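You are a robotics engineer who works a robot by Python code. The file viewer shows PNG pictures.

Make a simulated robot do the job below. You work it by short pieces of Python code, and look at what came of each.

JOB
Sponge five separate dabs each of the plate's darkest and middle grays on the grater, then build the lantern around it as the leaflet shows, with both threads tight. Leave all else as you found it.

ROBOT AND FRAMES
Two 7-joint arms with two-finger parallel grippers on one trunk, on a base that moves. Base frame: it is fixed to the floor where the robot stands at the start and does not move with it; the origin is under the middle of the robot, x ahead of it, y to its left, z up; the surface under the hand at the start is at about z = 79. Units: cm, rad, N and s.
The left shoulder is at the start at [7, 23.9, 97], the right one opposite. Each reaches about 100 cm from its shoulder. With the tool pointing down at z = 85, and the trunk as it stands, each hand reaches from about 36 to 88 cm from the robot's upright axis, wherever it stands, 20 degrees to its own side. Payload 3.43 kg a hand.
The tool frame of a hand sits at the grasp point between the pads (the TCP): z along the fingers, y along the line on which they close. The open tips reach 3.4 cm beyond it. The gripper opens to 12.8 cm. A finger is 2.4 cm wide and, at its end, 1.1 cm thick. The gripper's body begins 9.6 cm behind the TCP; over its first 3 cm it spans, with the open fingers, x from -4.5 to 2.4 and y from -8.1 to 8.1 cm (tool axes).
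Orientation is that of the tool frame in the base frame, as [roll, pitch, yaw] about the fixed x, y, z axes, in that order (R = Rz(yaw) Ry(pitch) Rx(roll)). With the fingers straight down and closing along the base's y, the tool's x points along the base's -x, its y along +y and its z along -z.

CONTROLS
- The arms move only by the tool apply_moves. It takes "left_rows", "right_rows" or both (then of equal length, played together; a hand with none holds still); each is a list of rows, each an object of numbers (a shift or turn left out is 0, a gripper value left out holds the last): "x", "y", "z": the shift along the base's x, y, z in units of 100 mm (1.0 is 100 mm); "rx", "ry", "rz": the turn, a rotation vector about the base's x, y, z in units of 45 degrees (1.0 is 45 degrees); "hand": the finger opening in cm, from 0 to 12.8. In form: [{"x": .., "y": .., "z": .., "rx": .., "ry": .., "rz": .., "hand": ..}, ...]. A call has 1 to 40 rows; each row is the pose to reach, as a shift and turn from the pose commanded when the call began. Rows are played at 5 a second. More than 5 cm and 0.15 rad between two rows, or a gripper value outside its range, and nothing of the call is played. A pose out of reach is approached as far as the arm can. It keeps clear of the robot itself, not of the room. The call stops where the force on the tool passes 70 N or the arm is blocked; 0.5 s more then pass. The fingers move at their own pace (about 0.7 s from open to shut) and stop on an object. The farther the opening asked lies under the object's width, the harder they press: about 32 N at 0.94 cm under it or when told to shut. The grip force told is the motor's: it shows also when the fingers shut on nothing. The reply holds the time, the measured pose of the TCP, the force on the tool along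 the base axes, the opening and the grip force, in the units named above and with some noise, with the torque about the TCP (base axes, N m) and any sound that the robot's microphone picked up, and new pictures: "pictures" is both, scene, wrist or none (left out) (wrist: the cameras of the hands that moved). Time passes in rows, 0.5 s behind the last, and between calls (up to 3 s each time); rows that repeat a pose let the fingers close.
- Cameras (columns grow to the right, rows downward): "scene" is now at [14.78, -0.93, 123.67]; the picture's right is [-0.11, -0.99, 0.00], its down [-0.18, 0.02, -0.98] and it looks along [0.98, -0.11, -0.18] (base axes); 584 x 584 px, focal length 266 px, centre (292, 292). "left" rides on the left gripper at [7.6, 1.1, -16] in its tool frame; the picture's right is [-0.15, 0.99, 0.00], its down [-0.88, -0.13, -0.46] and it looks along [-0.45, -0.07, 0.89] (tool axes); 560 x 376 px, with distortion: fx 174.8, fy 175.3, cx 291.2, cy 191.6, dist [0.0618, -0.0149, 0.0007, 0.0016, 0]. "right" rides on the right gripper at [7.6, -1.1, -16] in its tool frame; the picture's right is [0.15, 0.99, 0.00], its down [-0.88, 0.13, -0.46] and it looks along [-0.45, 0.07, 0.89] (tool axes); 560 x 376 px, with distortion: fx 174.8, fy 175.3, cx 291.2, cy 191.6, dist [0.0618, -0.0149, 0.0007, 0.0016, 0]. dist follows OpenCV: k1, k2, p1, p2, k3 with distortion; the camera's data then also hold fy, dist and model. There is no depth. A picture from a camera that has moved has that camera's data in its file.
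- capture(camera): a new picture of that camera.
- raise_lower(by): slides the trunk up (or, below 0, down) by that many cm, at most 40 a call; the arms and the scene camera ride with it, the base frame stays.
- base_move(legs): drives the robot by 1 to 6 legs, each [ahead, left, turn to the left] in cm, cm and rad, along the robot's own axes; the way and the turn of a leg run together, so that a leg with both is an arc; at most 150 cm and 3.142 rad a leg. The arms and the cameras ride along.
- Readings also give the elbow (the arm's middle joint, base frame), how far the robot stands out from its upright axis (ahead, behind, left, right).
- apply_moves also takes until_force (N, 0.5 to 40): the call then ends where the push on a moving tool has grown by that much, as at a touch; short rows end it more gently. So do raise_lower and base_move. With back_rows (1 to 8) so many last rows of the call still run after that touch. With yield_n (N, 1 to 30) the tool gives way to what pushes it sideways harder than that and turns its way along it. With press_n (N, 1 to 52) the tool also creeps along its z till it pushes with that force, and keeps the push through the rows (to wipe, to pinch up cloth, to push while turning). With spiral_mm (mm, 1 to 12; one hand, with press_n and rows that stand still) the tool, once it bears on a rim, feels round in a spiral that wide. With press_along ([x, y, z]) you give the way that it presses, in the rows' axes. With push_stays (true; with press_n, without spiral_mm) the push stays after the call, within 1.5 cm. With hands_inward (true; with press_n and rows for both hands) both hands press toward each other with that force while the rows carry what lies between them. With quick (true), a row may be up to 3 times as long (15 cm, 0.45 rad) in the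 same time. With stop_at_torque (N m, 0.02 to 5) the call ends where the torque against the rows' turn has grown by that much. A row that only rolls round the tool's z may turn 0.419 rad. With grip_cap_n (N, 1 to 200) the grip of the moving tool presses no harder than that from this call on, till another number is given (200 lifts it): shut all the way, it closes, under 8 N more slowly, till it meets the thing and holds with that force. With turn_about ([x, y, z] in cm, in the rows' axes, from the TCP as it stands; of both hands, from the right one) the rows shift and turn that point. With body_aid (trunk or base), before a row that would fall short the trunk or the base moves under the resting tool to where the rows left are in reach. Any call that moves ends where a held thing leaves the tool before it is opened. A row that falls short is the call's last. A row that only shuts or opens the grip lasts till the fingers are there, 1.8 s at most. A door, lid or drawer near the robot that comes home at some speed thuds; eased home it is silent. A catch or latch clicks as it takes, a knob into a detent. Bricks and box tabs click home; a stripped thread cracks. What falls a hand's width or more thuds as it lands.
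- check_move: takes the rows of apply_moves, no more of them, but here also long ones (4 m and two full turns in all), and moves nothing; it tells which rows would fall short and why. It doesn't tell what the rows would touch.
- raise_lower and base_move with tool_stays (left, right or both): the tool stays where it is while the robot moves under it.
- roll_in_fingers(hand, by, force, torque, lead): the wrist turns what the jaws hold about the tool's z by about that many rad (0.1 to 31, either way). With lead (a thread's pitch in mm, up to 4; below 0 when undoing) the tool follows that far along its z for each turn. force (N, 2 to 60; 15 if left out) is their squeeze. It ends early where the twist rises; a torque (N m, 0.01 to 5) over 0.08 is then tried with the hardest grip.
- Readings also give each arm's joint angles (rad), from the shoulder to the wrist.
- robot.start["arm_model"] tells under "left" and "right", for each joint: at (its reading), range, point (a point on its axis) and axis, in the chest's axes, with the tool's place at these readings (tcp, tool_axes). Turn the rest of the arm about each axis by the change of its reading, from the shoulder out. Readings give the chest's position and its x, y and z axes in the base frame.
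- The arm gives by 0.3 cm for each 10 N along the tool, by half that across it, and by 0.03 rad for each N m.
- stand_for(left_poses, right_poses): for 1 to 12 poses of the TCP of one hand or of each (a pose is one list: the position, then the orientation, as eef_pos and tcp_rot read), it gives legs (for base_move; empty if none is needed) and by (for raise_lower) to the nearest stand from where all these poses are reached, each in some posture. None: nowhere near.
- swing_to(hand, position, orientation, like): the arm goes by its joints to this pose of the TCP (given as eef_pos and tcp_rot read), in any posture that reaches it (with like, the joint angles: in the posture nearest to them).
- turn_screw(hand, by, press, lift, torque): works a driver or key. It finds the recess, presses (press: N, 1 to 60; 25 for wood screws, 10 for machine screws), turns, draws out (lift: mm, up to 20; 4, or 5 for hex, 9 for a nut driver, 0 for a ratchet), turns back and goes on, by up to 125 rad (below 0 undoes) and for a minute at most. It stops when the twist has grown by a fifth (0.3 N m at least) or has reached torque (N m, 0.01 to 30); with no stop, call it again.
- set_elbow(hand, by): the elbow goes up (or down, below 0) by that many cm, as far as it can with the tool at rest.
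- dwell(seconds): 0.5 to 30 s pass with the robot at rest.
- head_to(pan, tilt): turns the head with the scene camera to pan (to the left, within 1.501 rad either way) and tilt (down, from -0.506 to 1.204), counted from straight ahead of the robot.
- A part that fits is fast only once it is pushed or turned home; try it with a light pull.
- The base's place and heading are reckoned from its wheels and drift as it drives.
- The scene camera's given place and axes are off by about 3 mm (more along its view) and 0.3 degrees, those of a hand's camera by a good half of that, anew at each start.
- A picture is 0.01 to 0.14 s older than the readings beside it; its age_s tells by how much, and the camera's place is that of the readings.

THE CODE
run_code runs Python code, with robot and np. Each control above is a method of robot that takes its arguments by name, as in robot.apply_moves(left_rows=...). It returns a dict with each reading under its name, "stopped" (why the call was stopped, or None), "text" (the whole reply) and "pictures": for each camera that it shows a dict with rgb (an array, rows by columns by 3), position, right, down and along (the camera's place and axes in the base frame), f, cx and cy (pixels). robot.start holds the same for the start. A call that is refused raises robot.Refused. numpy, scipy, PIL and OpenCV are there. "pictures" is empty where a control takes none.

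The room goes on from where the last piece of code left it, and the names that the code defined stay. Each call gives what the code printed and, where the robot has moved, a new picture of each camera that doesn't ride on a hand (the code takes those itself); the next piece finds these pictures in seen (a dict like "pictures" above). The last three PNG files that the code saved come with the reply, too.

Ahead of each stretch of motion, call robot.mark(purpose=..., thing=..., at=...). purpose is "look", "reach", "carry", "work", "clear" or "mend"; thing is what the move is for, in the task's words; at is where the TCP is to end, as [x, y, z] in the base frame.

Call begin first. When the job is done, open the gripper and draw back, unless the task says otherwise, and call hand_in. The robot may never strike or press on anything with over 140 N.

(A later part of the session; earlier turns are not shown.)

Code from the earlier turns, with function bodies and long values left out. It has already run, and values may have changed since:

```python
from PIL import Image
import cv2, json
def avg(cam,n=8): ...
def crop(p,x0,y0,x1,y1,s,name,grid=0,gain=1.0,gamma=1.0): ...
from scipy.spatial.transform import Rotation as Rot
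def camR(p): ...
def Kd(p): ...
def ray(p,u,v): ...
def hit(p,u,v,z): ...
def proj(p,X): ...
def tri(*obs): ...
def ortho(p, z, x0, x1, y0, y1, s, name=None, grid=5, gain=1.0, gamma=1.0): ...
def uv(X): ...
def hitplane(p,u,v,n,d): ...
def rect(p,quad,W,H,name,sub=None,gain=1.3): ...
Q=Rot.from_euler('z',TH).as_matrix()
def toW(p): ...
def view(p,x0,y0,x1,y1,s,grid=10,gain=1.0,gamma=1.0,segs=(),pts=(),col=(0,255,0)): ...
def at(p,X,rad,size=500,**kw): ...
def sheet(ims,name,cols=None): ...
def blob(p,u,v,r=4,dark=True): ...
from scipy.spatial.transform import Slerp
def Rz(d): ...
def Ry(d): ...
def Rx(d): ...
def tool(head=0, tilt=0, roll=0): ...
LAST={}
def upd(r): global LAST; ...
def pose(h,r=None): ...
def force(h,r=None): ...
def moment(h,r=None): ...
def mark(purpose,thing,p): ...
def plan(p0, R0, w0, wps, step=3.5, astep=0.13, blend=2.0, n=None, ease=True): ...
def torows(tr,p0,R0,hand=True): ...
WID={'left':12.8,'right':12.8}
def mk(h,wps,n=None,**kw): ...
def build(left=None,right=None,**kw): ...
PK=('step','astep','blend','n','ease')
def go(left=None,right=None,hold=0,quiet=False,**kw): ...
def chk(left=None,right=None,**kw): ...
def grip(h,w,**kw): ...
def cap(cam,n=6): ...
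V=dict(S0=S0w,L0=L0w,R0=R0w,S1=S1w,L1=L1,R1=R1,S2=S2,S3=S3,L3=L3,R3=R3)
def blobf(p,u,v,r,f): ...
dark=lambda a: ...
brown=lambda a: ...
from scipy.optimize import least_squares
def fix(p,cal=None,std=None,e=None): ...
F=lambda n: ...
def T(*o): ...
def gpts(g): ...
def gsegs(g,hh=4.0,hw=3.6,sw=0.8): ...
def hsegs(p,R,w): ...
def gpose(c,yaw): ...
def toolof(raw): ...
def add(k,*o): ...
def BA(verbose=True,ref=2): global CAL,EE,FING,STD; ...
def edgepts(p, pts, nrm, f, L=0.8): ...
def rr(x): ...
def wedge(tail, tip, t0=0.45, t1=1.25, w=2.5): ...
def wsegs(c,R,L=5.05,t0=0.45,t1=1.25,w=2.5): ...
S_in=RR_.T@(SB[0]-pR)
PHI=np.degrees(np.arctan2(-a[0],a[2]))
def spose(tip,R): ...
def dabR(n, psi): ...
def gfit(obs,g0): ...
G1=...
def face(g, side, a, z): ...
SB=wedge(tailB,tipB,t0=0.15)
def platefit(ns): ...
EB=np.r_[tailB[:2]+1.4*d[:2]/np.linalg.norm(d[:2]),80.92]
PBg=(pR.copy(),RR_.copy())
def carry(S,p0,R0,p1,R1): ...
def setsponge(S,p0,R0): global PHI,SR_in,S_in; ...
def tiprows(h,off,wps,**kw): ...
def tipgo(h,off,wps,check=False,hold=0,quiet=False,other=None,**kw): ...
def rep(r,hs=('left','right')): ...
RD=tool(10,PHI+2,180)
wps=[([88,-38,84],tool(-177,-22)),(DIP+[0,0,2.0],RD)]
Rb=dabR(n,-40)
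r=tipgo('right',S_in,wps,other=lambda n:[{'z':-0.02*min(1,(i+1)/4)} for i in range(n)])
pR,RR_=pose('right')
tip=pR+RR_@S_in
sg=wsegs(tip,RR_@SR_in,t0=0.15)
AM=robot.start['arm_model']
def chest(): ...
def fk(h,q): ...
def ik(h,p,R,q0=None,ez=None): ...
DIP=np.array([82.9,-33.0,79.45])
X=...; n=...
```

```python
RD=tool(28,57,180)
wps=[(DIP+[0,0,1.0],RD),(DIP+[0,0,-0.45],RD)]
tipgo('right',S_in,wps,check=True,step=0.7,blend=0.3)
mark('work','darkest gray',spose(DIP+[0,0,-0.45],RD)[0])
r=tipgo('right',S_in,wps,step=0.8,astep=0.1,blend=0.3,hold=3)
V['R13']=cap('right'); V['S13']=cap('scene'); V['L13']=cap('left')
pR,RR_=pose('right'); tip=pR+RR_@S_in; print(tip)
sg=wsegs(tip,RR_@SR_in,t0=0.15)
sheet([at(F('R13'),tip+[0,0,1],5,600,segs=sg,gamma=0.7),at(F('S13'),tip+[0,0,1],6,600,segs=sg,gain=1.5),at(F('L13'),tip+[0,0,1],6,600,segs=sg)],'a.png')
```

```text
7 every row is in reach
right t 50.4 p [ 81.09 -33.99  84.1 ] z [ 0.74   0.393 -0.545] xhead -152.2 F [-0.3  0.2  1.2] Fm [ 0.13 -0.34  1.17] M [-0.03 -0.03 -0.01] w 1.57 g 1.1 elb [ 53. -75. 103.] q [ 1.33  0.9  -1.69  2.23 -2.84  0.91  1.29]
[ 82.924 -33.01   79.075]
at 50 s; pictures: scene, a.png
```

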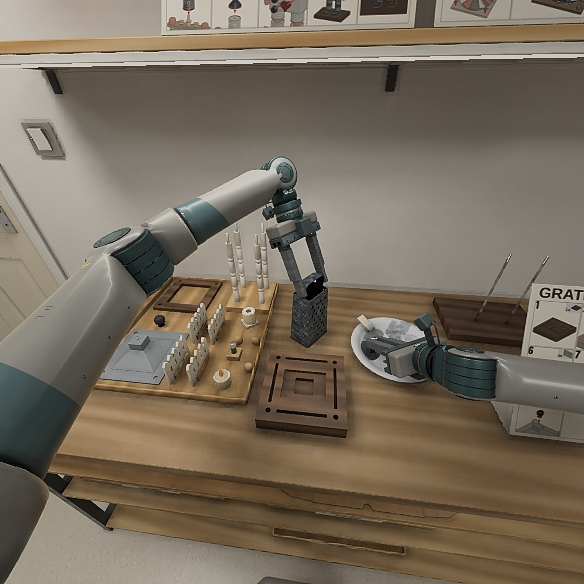

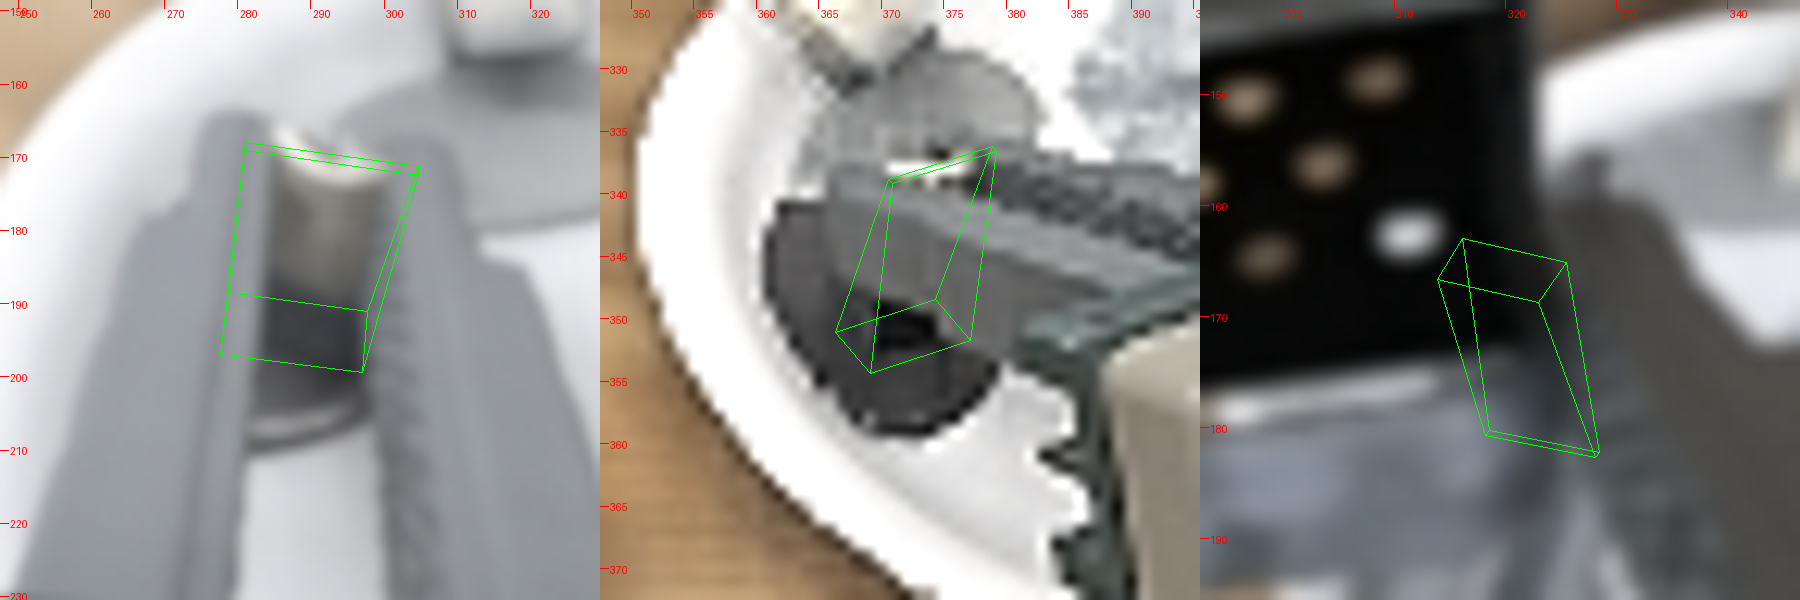

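```python
pL,RL=pose('left')
G_in=RL.T@(np.array([G1[0],G1[1],G1[3]])-pL); GR_in=RL.T@Rz(G1[2])
GY=-160; GP=np.array([86.8,-16.2,G1[3]])
lw=[gpose([G1[0],G1[1],G1[3]+1.0],G1[2]-3),gpose(GP+[0,0,1.0],GY+3),gpose(GP+[0,0,0.3],GY),gpose(GP+[0,0,-0.15],GY)]
pR,RR_=pose('right')
rw=[(pR+[0,0,4],RR_)]
b=build(left=lw,right=rw,step=2.0,astep=0.1,blend=0.4); t=robot.check_move(**b)['text']; print(t)
g=G1.copy(); g[:3]=[*GP[:2],GY]
for psi in (40,55,70):
    for z in (4,13):
        X,n=face(g,'B',0,z); print(psi,z,dabR(n,psi)[:,2],ik('right',*spose(X,dabR(n,psi)),q0=[1.5,.7,-1.8,2,-2.4,1.,-.5],ez=108))
if 'every row' in t:
    mark('carry','grater',lw[-1][0])
    r=go(left=lw,right=rw,step=2.0,astep=0.1,blend=0.4,hold=2)
    V['S14']=cap('scene',12); V['R14']=cap('right')
    sheet([at(F('S14'),GP+[0,0,9],12,800,gain=1.6,segs=gsegs(g,3.7)),at(F('S14'),GP+[0,0,9],12,800,gain=1.6)],'a.png')
```

```text
every row is in reach
40 4 [ 0.277  0.68  -0.679] (array([ 1.51,  0.65, -1.76,  1.93, -1.85,  0.56, -1.88]), array([ 61., -67., 108.]), array([ 73., -36., 101.]), np.float64(0.0))
40 13 [ 0.277  0.68  -0.679] (array([ 1.48,  0.66, -1.47,  1.94, -1.71,  0.82, -1.95]), array([ 61., -67., 108.]), array([ 74., -36., 110.]), np.float64(0.0))
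55 4 [ 0.235  0.823 -0.517] (array([ 1.52,  0.69, -1.89,  1.87, -1.4 ,  0.23, -2.23]), array([ 60., -69., 108.]), array([ 74., -40.,  97.]), np.float64(0.0))
55 13 [ 0.235  0.823 -0.517] (array([ 1.49,  0.73, -1.6 ,  1.91, -1.46,  0.5 , -2.1 ]), array([ 59., -70., 108.]), array([ 75., -40., 106.]), np.float64(0.0))
70 4 [ 0.211  0.923 -0.321] (array([ 1.54,  0.68, -2.06,  1.79, -2.58, -0.24, -0.93]), array([ 60., -68., 108.]), array([ 75., -43.,  92.]), np.float64(0.0))
70 13 [ 0.211  0.923 -0.321] (array([ 1.5 ,  0.76, -1.75,  1.87, -0.67,  0.25, -2.78]), array([ 58., -71., 108.]), array([ 76., -42., 101.]), np.float64(0.0))
left t 52.9 p [ 87.41 -15.96  98.26] z [-0.398 -0.154 -0.904] xhead -159.2 F [0.  0.7 5.8] Fm [0.49 0.88 5.22] M [-0.08 -0.    0.05] w 7.31 g 32.3 elb [ 68.   5. 115.] q [ 1.64  0.09 -1.4   0.74  1.88 -1.96 -2.02]
right t 52.9 p [ 81.09 -34.    87.9 ] z [ 0.74   0.393 -0.545] xhead -152.2 F [0.8 1.4 1.2] Fm [0.18 0.08 0.21] M [-0.01 -0.01 -0.01] w 1.57 g 0.4 elb [ 54. -75. 106.] q [ 1.42  0.91 -1.69  2.26 -2.74  0.94  1.27]
at 53 s; pictures: scene, a.png
```

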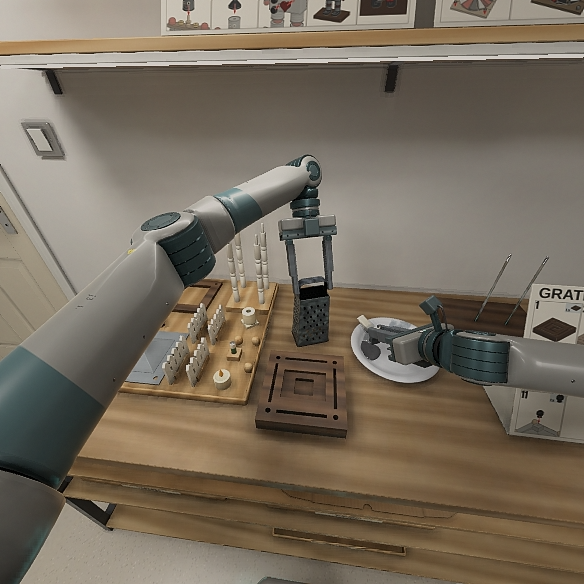

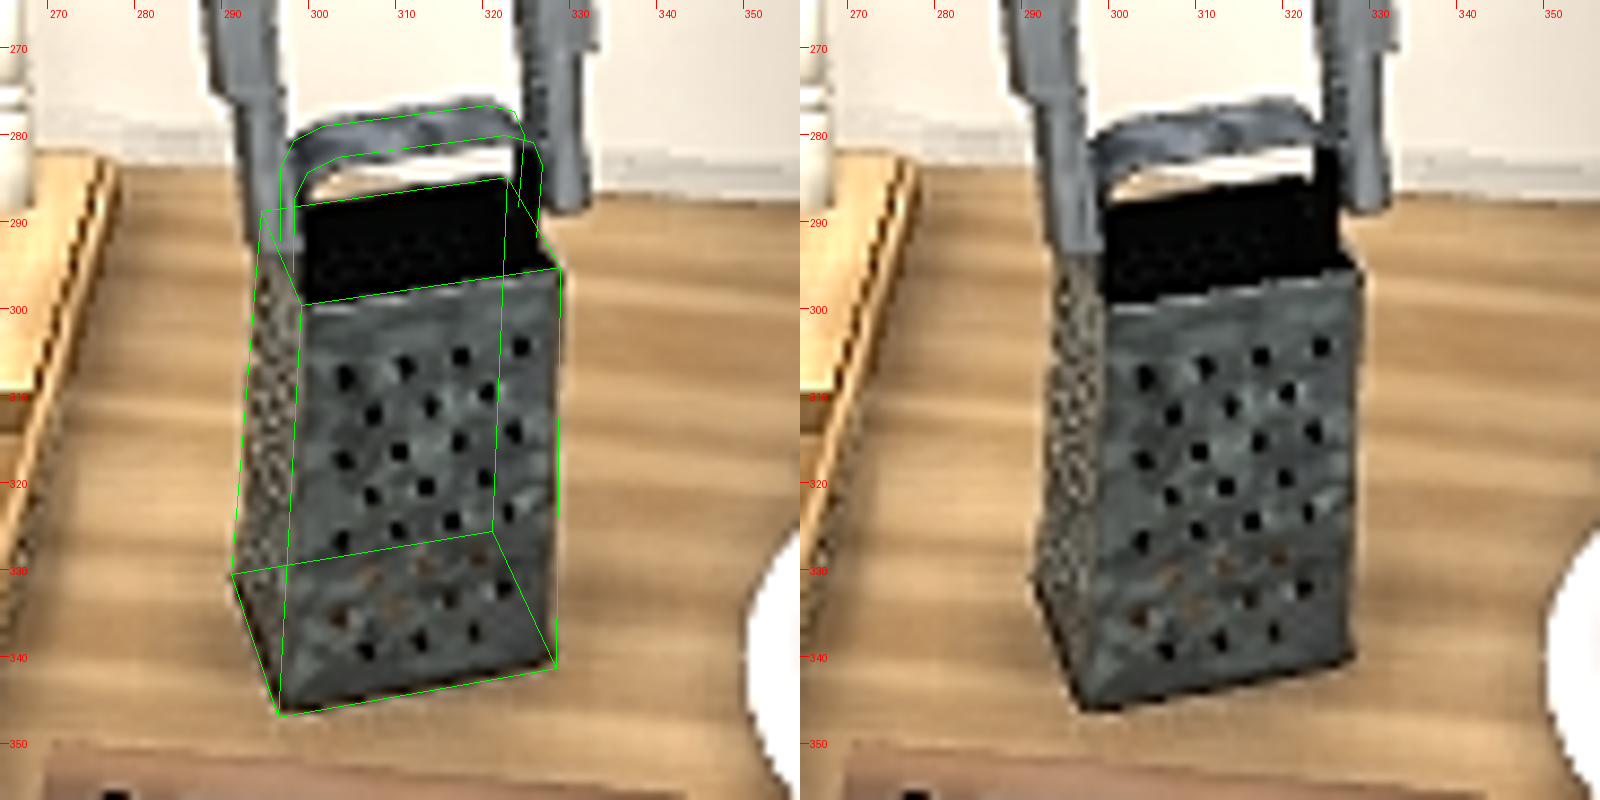

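```python
G2=gfit([('S14','FRb',291,330.8),('S14','BRb',297,346.8),('S14','BLb',328.6,340.4),('S14','BRt',299.4,299.3),('S14','BLt',329.3,295)],g); print(G2)
PSI=28
X,n=face(G2,'B',2.1,13.2); Rb=dabR(n,PSI)
Rm=Slerp([0,1],Rot.from_matrix([RD,Rb]))(0.5).as_matrix()
wps=[([81.5,-29,88.5],Rm),(X+3.0*n+[0,-1,0],Rb),(X+1.2*n,Rb)]
tipgo('right',S_in,wps,check=True,blend=1.0)
print(ik('right',*spose(X,Rb),q0=[1.5,.7,-1.8,2,-2.4,1.,-1.5],ez=108))
def okrows(h,off,wps,**kw):
    t=robot.check_move(**{h+'_rows':tiprows(h,off,wps,**kw)})['text']; 
    if 'every row' not in t: print(t)
    return 'every row' in t
if okrows('right',S_in,wps,blend=1.0):
    mark('carry','dark sponge',spose(X+1.2*n,Rb)[0])
    r=tipgo('right',S_in,wps,blend=1.0,hold=2)
    V['R15']=cap('right'); V['S15']=cap('scene')
    pR,RR_=pose('right'); tip=pR+RR_@S_in; sg=wsegs(tip,RR_@SR_in,t0=0.15)
    sheet([at(F('R15'),tip,7,750,segs=sg,gamma=0.7),at(F('S15'),tip,7,750,segs=sg,gain=1.5)],'a.png')
```

```text
rms 0.18825636791038247
[  86.94   -16.211 -158.676   79.09    15.336    9.136    6.53     7.543    4.656]
24 every row is in reach
(array([ 1.48,  0.62, -1.39,  1.93, -1.77,  1.06, -2.02]), array([ 62., -66., 108.]), array([ 74., -35., 113.]), np.float64(0.0))
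right t 58.3 p [ 80.16 -22.26  94.62] z [ 0.303  0.548 -0.779] xhead 5.8 F [-0.2  0.8 -0.2] Fm [-0.    0.23  0.34] M [0.01 0.03 0.01] w 1.57 g 0.7 elb [ 59. -61. 130.] q [ 2.16  0.48 -2.31  1.98 -1.46  0.34 -1.95]
at 58 s; pictures: scene, a.png
```

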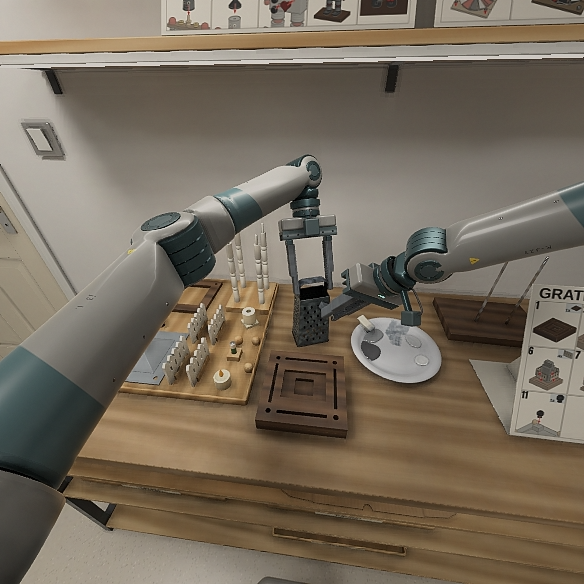

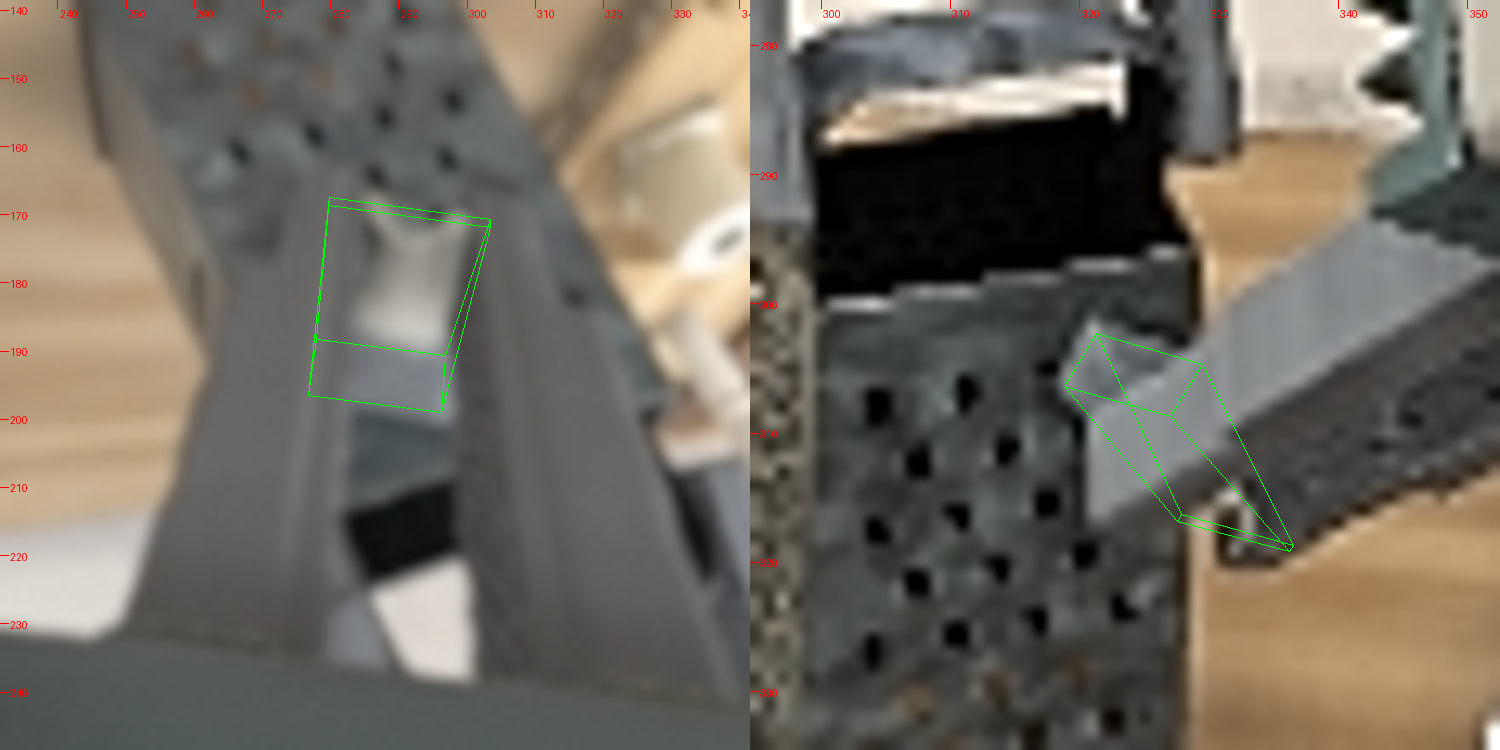

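```python
mark('work','dark dabs on the grater',spose(X-0.45*n,Rb)[0])
r=tipgo('right',S_in,[(X-0.45*n,Rb)],step=0.6,hold=2)
V['R16']=cap('right',3)
X2,_=face(G2,'B',2.2,8.0)
r=tipgo('right',S_in,[(X+1.6*n,Rb),(X2+1.6*n,Rb)],step=1.3,blend=0.3,hold=1)
V['S16']=cap('scene',12); V['R17']=cap('right')
def faceimg(p,g,s=45,side='B'):
    a=(np.arange(int(10*s))+.5)/s-5; z=16-(np.arange(int(16.5*s))+.5)/s
    o,_=face(g,side,0,0); ea=face(g,side,1,0)[0]-o; ez=face(g,side,0,1)[0]-o
    uv=proj(p,o+a[None,:,None]*ea+z[:,None,None]*ez).astype(np.float32)
    return cv2.remap(p['rgb'].astype(np.float32),uv[...,0],uv[...,1],cv2.INTER_CUBIC)
toim=lambda a:Image.fromarray(np.clip(a,0,255).astype(np.uint8))
def cmpface(a,b,name='a.png',extra=[]):
    A,B=faceimg(F(a),G2),faceimg(F(b),G2); sheet([toim(A*2),toim(B*2),toim(128+4*(B-A))]+extra,name)
cmpface('S14','S16',extra=[toim(1.5*faceimg(F('R17'),G2))])
sheet([at(F('R15'),pose('right',None)[0]*0+V['R15']['right_pose'][0]+V['R15']['right_pose'][1]@[-1,0,3.5],4,500,gamma=0.7),at(F('R16'),V['R16']['right_pose'][0]+V['R16']['right_pose'][1]@[-1,0,3.5],4,500,gamma=0.7),at(F('R17'),V['R17']['right_pose'][0]+V['R17']['right_pose'][1]@[-1,0,3.5],4,500,gamma=0.7)],'b.png')
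```

```text
right t 59.7 p [ 81.6  -21.46  94.57] z [ 0.308  0.545 -0.78 ] xhead 5.3 F [-2.1 -0.7 -1. ] Fm [-1.18 -0.3   0.05] M [0.   0.   0.02] w 1.57 g 0.5 elb [ 61. -62. 127.] q [ 2.05  0.51 -2.18  1.92 -1.5   0.46 -1.96]
right t 61.8 p [ 79.64 -22.61  89.38] z [ 0.314  0.545 -0.777] xhead 5.2 F [ 1.3  0.  -0.5]  M [-0.02 -0.01  0.  ] w 1.57 g 0.9 elb [ 61. -64. 123.] q [ 1.95  0.56 -2.16  2.   -1.81  0.47 -1.75]
at 62 s; pictures: scene, a.png, b.png
```

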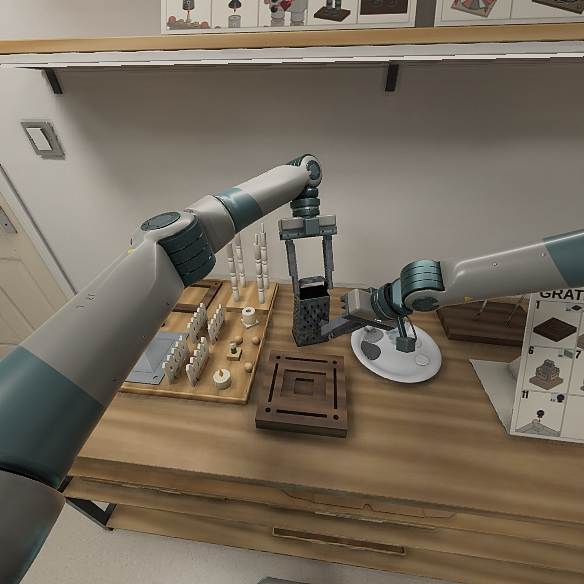

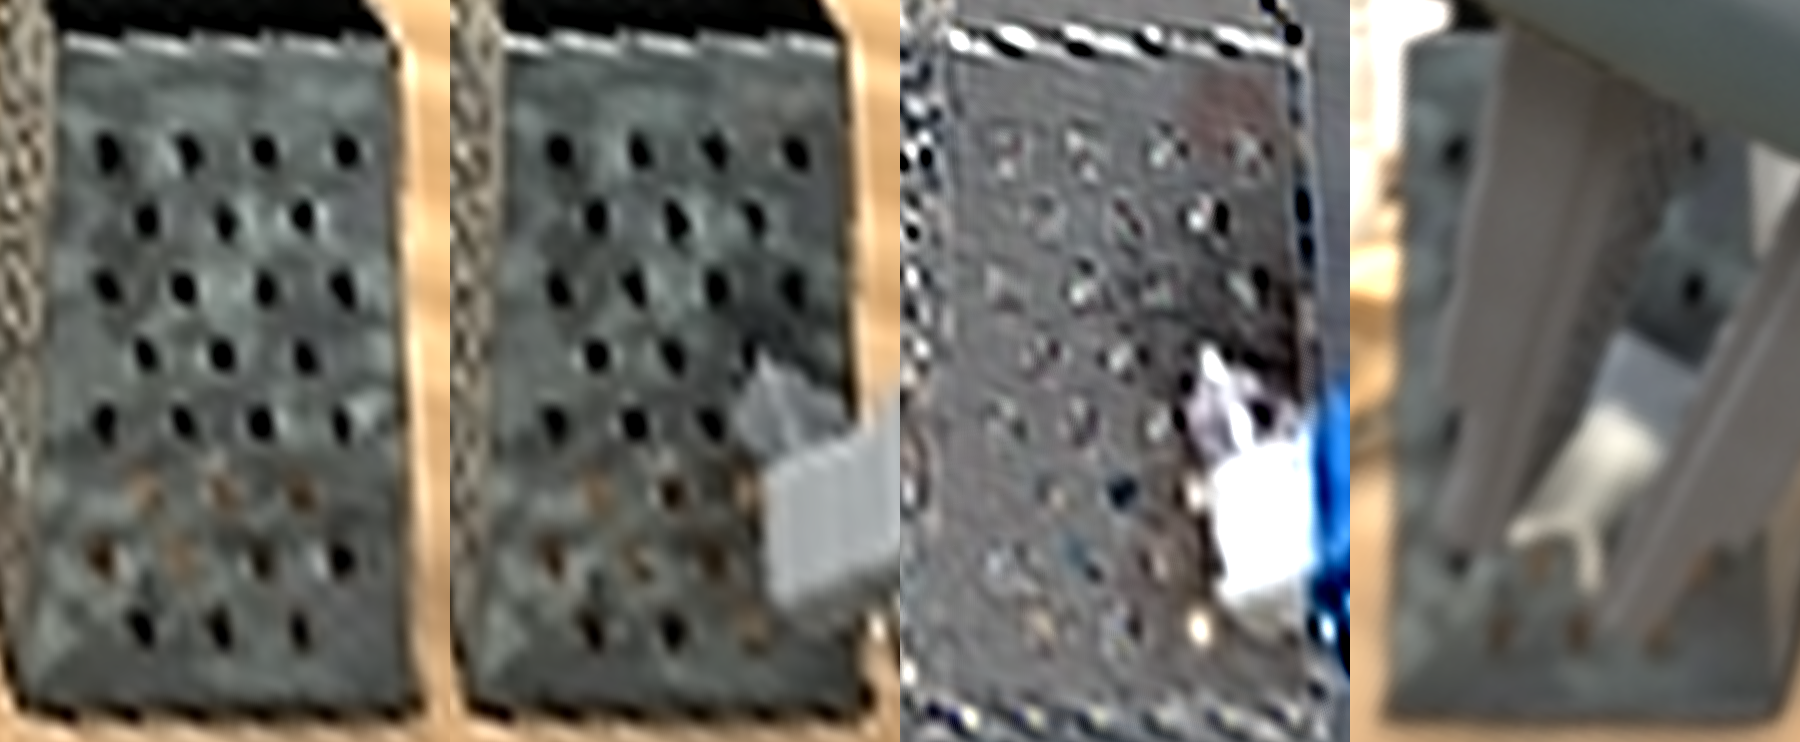

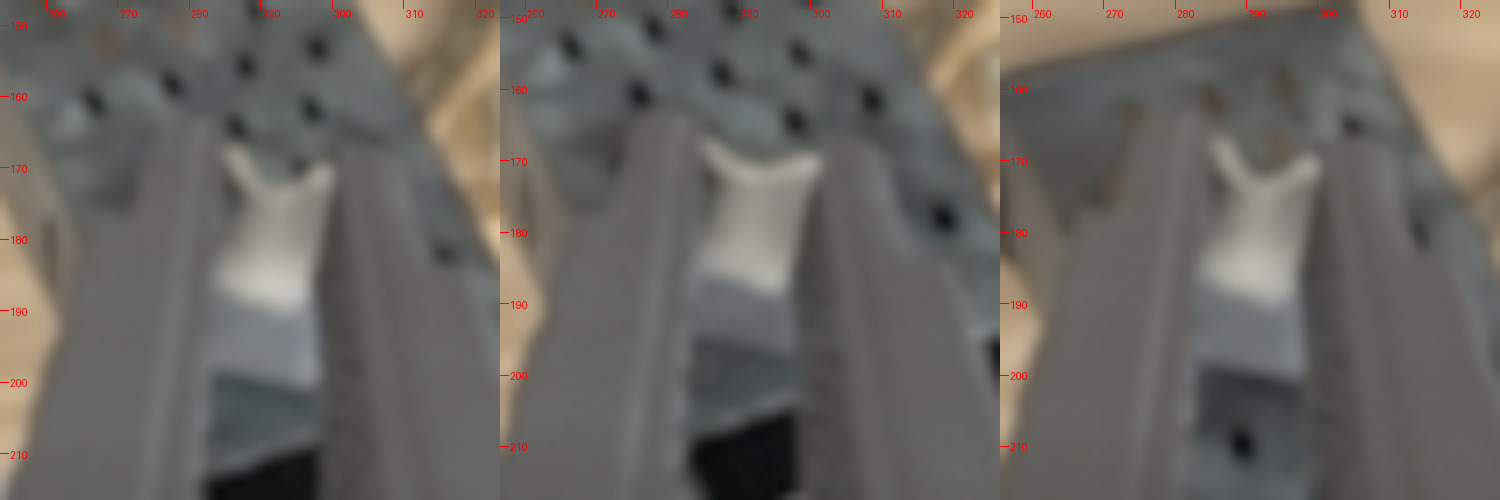

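```python
def handpts(p,R,w):
    P_=[]
    for s in (-1,1):
        for x in (-1.2,1.2):
            for z in np.linspace(-9.6,3.35,14):
                for y in (w/2,w/2+(1.2 if z>0 else 2.0)): P_.append([x,s*y,z])
        for x in (-4.5,2.4):
            for y in np.linspace(0,8.1,5): P_.append([x,s*y,-9.6]); P_.append([x,s*y,-12.6])
    return p+np.array(P_)@R.T
def boxdist(P_,lo,hi): return np.linalg.norm(np.maximum(np.maximum(np.array(lo)-P_,P_-np.array(hi)),0),axis=1).min()
BASE=([59.2,-25.2,79],[77.6,-6.9,82.65])
for a,z,so in [(2.3,2.7,1.3),(2.3,3.0,1.3),(-2.2,3.9,1.3),(-2.2,4.2,1.3)]:
    X,n=face(G2,'B',a,z); P_=handpts(*spose(X+so*n,Rb),1.6); print(a,z,boxdist(P_,*BASE),P_[:,2].min())
def dab(a,z,nxt=None,so=1.3,depth=0.45):
    X,n=face(G2,'B',a,z)
    r=tipgo('right',S_in,[(X-depth*n,Rb)],step=0.6,hold=2,quiet=True)
    print('dab',a,z,'F.n %.2f'%((Q.T@np.array(r['right_mean force']))@n),r['stopped'])
    if nxt is not None:
        r=tipgo('right',S_in,[(X+so*n,Rb),(face(G2,'B',*nxt)[0]+so*n,Rb)],step=1.4,blend=0.25,quiet=True)
    return r
def hue(a,b):
    A,B=faceimg(F(a),G2),faceimg(F(b),G2); f=lambda A:cv2.GaussianBlur((A[...,0]-A[...,1])/(A.mean(2)+8),(0,0),6)
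    return toim(128+900*(f(B)-f(A))).convert('RGB')
dab(2.2,8.0,(2.3,2.9))
V['S18']=cap('scene',12)
cmpface('S14','S18',extra=[hue('S14','S18')])
```

```text
2.3 2.7 0.9636537436439441 80.02394559354539
2.3 3.0 1.0324397361036939 80.32394559354539
-2.2 3.9 0.05609780406274467 81.2239455935454
-2.2 4.2 0.19989339847944163 81.52394559354539
dab 2.2 8.0 F.n 1.14 None
at 65 s; pictures: scene, a.png
```

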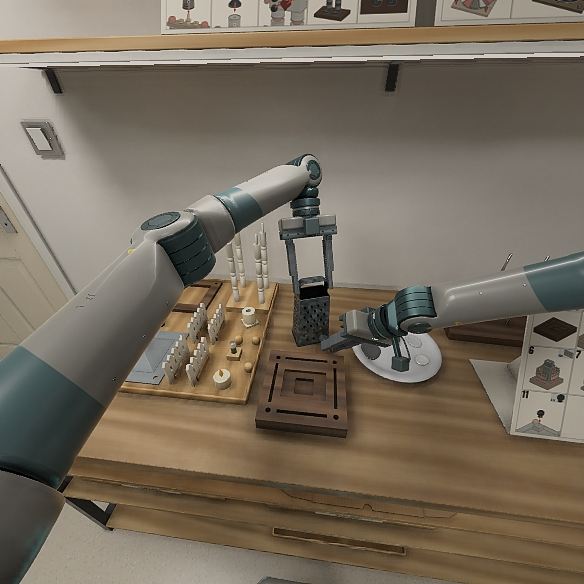

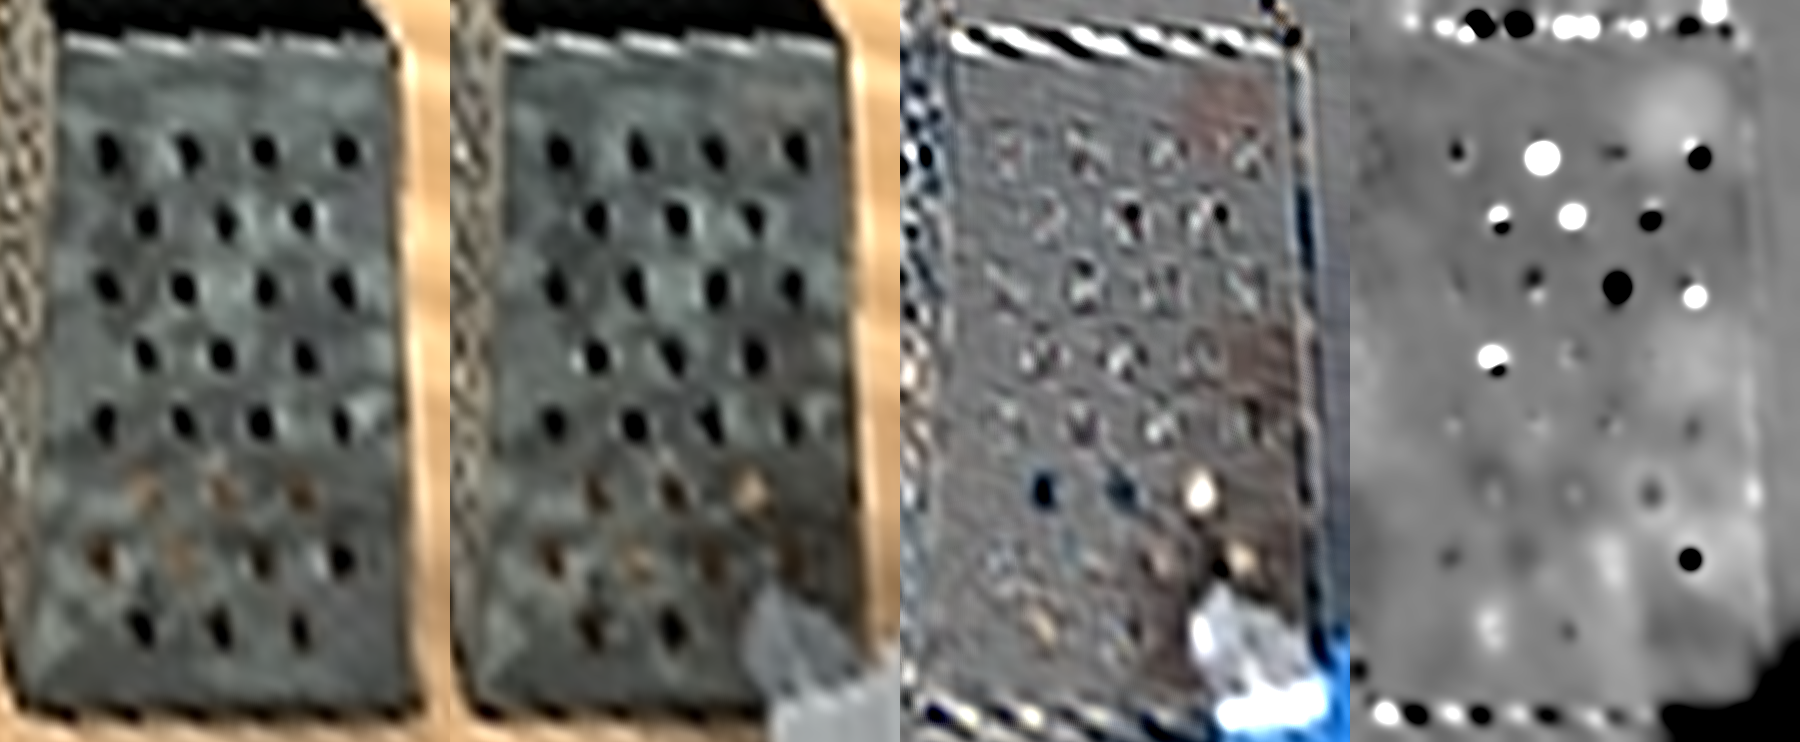

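```python
X,n=face(G2,'B',2.3,2.9)
r=tipgo('right',S_in,[(X-0.45*n,Rb)],step=0.6,hold=2,quiet=True); print((Q.T@np.array(r['right_mean force']))@n)
r=tipgo('right',S_in,[(X+1.3*n,Rb),(face(G2,'B',1.5,5.4)[0]+1.3*n,Rb),(face(G2,'B',-2.4,5.7)[0]+1.2*n,Rb)],step=1.4,blend=0.25,quiet=True)
r=dab(-2.4,5.7,(-2.3,13.3))
V['S19']=cap('scene',12); V['R19']=cap('right')
def hue(a,b):
    A,B=faceimg(F(a),G2),faceimg(F(b),G2); f=lambda A:cv2.GaussianBlur((A[...,0]-A[...,1]),(0,0),6)
    return toim(128+22*(f(B)-f(A))).convert('RGB')
cmpface('S14','S19',extra=[hue('S14','S19')])
```

```text
1.0185131430445167
dab -2.4 5.7 F.n 1.78 None
at 73 s; pictures: scene, a.png
```

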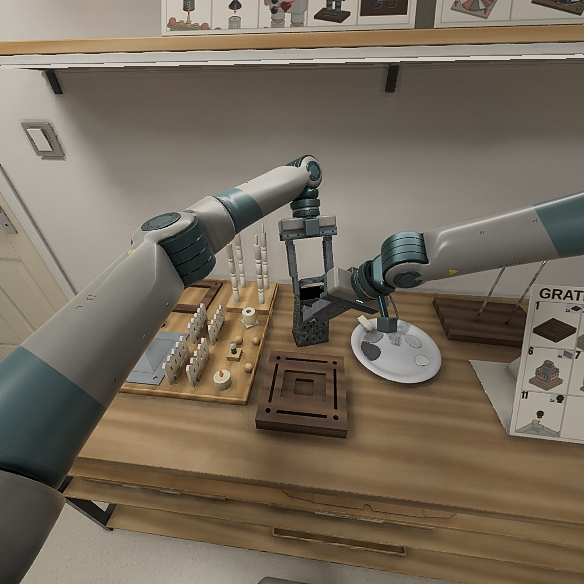

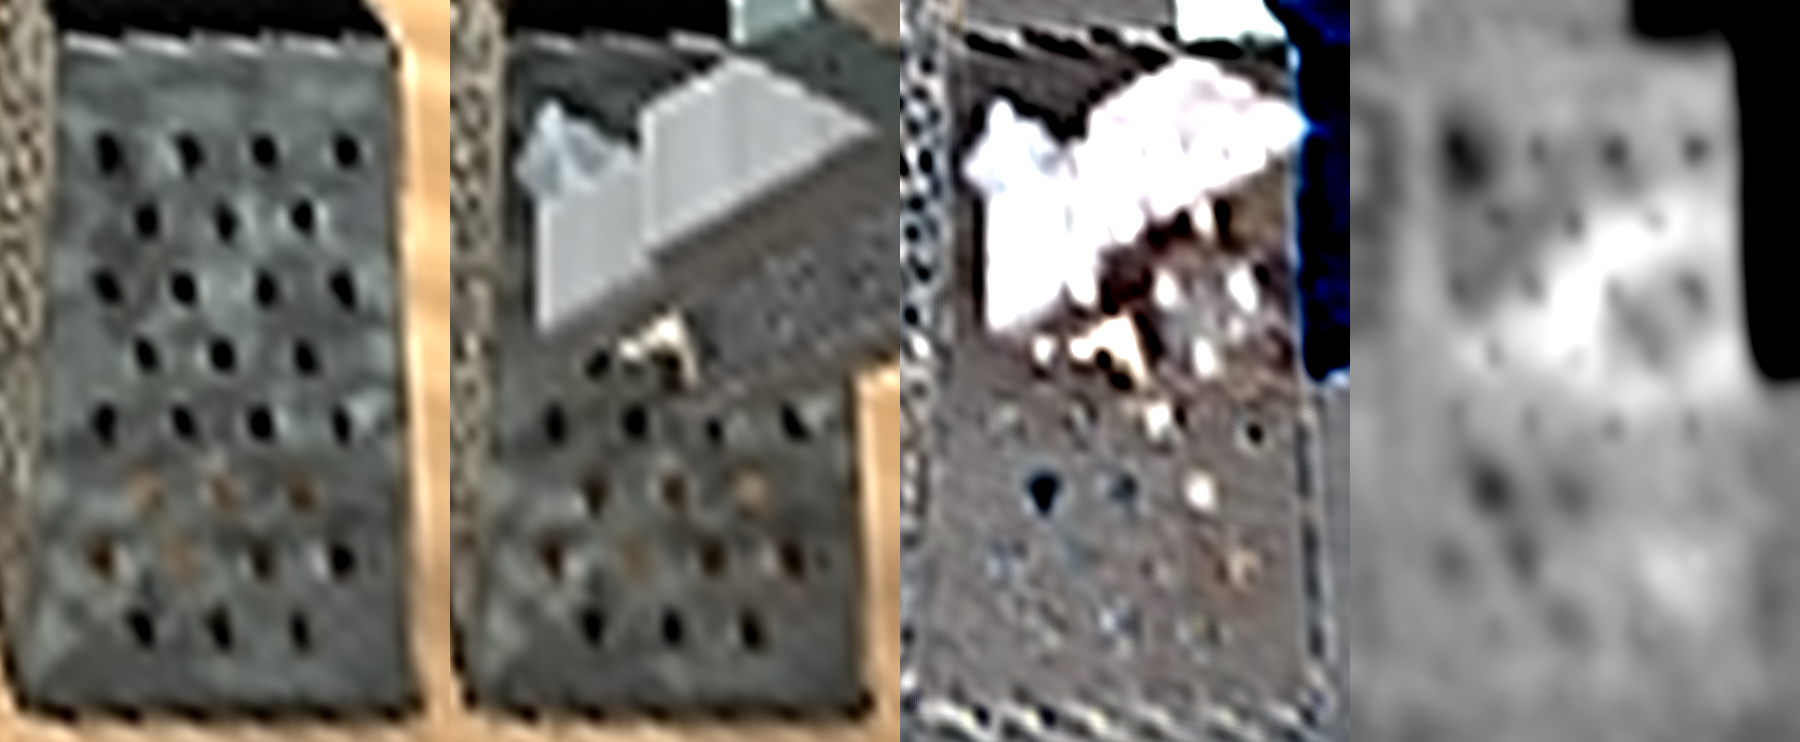

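```python
def dipwps(D,RD): return [([80.5,-24,90.5],Slerp([0,1],Rot.from_matrix([RD,Rb]))(0.8).as_matrix()),([81.8,-30.5,86.5],Slerp([0,1],Rot.from_matrix([RD,Rb]))(0.3).as_matrix()),(D+[0,0,2.5],RD),(D+[0,0,1.2],RD)]
RD=tool(32,55.5,180)
wps=dipwps(DIP,RD)
if okrows('right',S_in,wps+[(DIP+[0,0,-0.45],RD)],blend=1.0):
    mark('work','darkest gray',spose(DIP+[0,0,-0.45],RD)[0])
    r=tipgo('right',S_in,wps,blend=1.0)
    r=tipgo('right',S_in,[(DIP+[0,0,-0.5],RD)],step=0.6,hold=3)
    V['S20']=cap('scene',16)
    cmpface('S14','S20',extra=[hue('S14','S20')])
```

```text
right t 78.1 p [ 81.34 -33.93  85.78] z [ 0.694  0.439 -0.571] xhead -148.2 F [ 1.1 -0.6 -0.2]  M [-0.02  0.    0.  ] w 1.57 g 0.9 elb [ 51. -75.  98.] q [ 1.09  0.91 -1.31  2.21 -2.59  0.94  0.92]
right t 79.8 p [ 81.07 -34.07  83.94] z [ 0.701  0.439 -0.562] xhead -147.8 F [-0.5 -0.1  1.6] Fm [0.38 0.   1.49] M [ 0.02 -0.01  0.02] w 1.57 g 0.9 elb [ 50. -75.  97.] q [ 1.04  0.91 -1.31  2.2  -2.65  0.91  0.92]
at 80 s; pictures: scene, a.png
```

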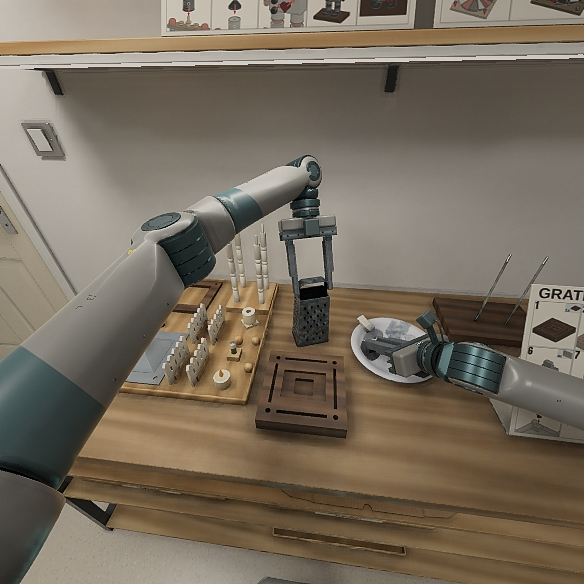

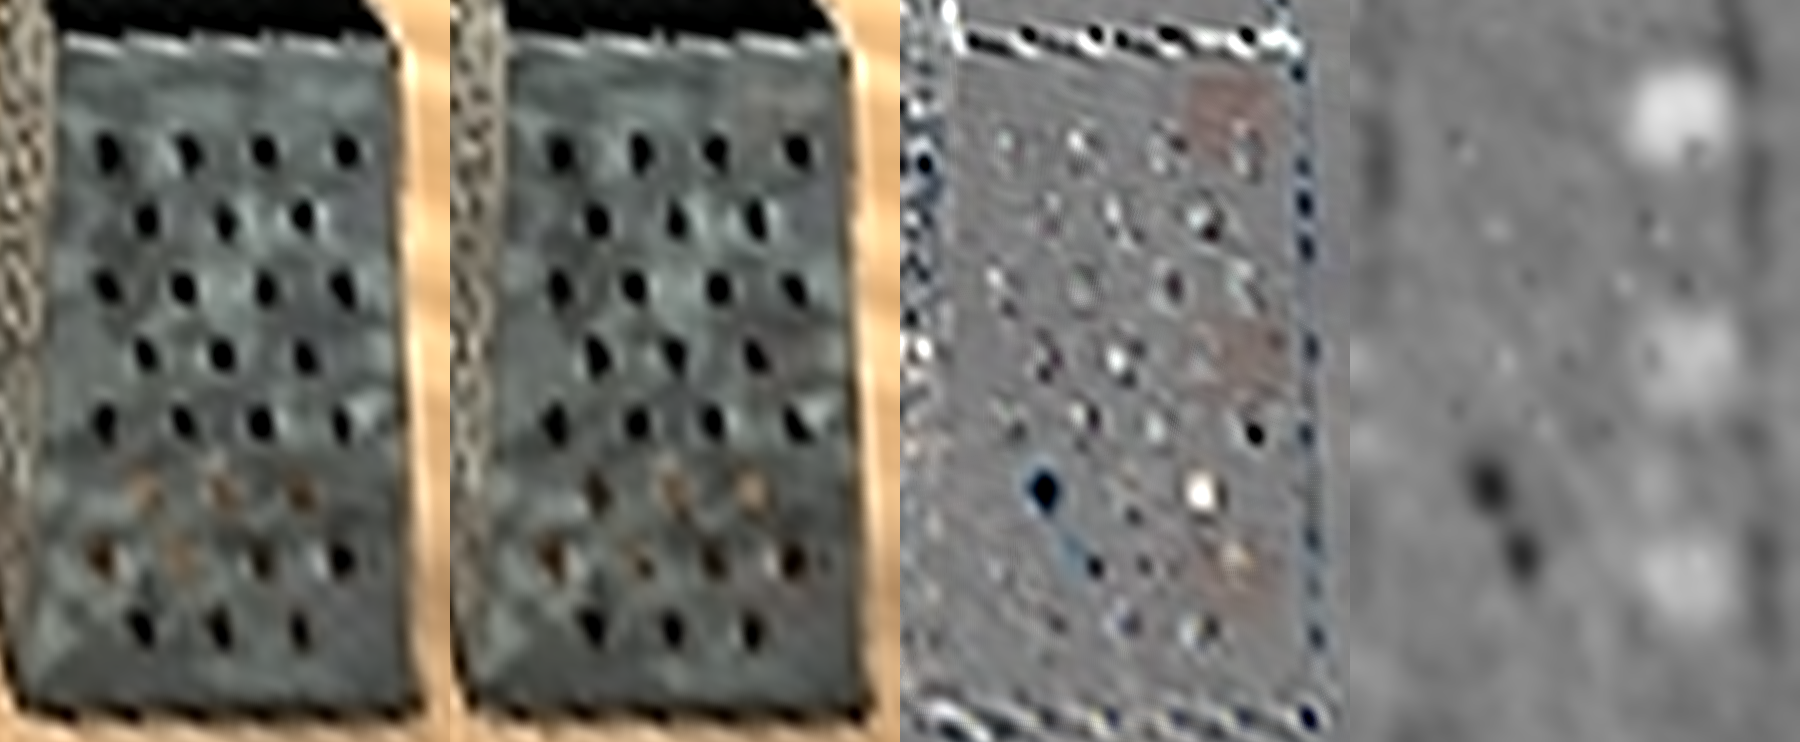

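```python
Rsl=lambda t:Slerp([0,1],Rot.from_matrix([RD,Rb]))(t).as_matrix()
X,n=face(G2,'B',-2.4,13.2)
wps=[(DIP+[0,0,2.5],RD),([81.8,-30.5,87],Rsl(0.3)),([80.0,-22,91],Rsl(0.85)),(X+2.2*n,Rb),(X+1.2*n,Rb)]
if okrows('right',S_in,wps,blend=0.8):
    mark('work','dark dabs on the grater',spose(X,Rb)[0])
    r=tipgo('right',S_in,wps,blend=0.8)
    r=dab(-2.4,13.2,(-2.4,5.7),so=1.2)
    V['S21']=cap('scene',16)
    r=dab(-2.4,5.7)
    X,n=face(G2,'B',-2.4,5.7)
    wps=[(X+1.2*n,Rb),(X+1.8*n+[0,-1,2.0],Rb),([81,-26,87],Rsl(0.9))]
    mark('carry','dark sponge',spose(*wps[-1])[0])
    r=tipgo('right',S_in,wps,blend=0.3,step=2)
    V['S22']=cap('scene',16)
    cmpface('S14','S22',extra=[hue('S14','S22')])
```

```text
right t 85.2 p [ 78.64 -17.93  94.65] z [ 0.312  0.55  -0.775] xhead 5.2 F [-0.7  0.2  0.2]  M [ 0.05 -0.   -0.02] w 1.57 g 1.0 elb [ 61. -60. 127.] q [ 2.05  0.46 -2.13  2.   -1.71  0.49 -1.7 ]
dab -2.4 13.2 F.n 1.70 None
dab -2.4 5.7 F.n 1.39 None
right t 92.9 p [ 76.57 -28.1   89.54] z [ 0.33   0.588 -0.738] xhead -8.8 F [-0.9 -0.7  0.4]  M [-0.01 -0.01  0.03] w 1.57 g 1.0 elb [ 57. -70. 121.] q [ 1.95  0.74 -2.18  2.13 -1.89  0.44 -1.52]
at 93 s; pictures: scene, a.png
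```

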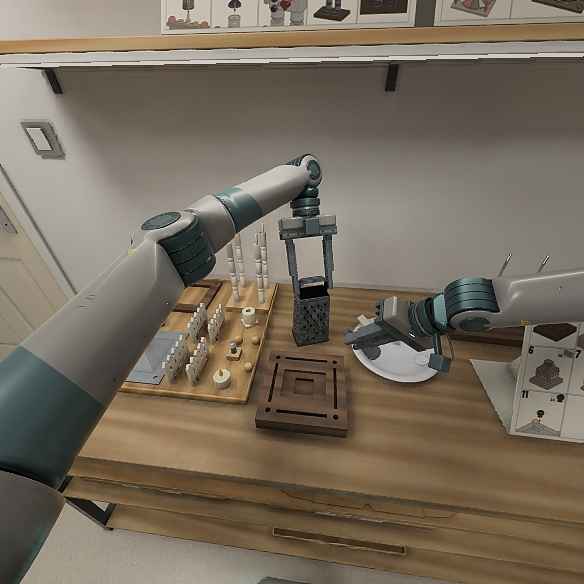

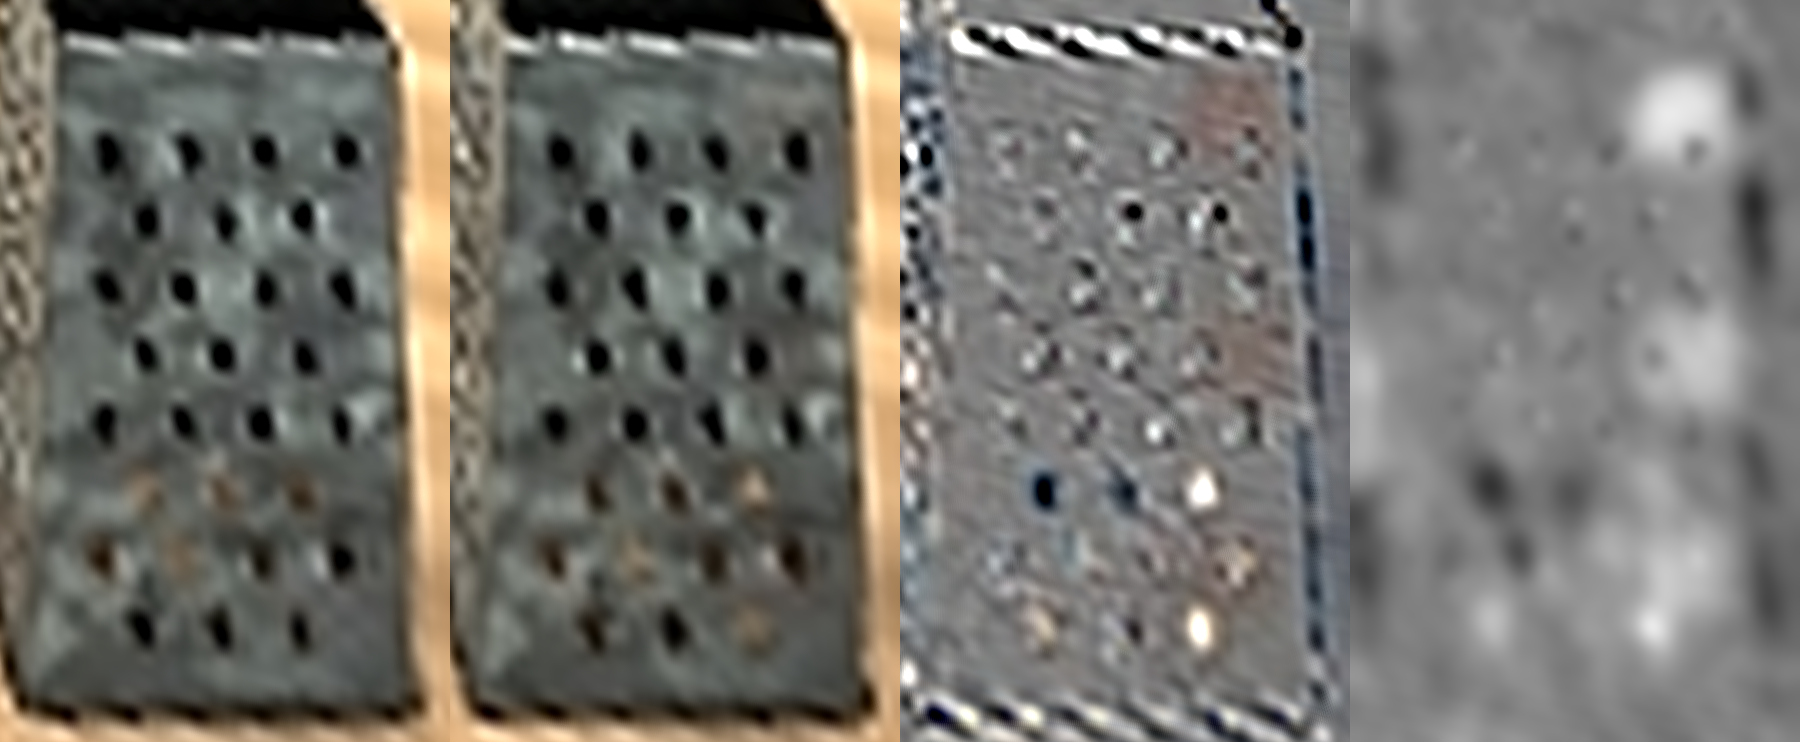

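```python
V['R22']=cap('right',10)
def dview(a,b,box,s,mode='hue',k=22,sig=0.8):
    A,B=V[a]['rgb'],V[b]['rgb']; x0,y0,x1,y1=box
    if mode=='hue': D=cv2.GaussianBlur((B[...,0]-B[...,1])-(A[...,0]-A[...,1]),(0,0),sig)
    else: D=B-A
    return toim(128+k*D[y0:y1,x0:x1]).convert('RGB').resize(((x1-x0)*s,(y1-y0)*s),Image.BICUBIC)
box=(285,280,335,352)
sheet([dview('S14',b,box,9) for b in ('S20','S21','S22')]+[view(F('S22'),*box,9,gain=2)],'a.png')
sheet([view(F(n),270,155,315,215,6,gamma=0.8) for n in ('R11','R14','R15','R17','R19','R22')],'b.png')
sheet([at(F(n),DIP,6,450) for n in ('S3','S11','S19','S22')],'c.png')
```

```text
at 93 s; pictures: a.png, b.png, c.png
```

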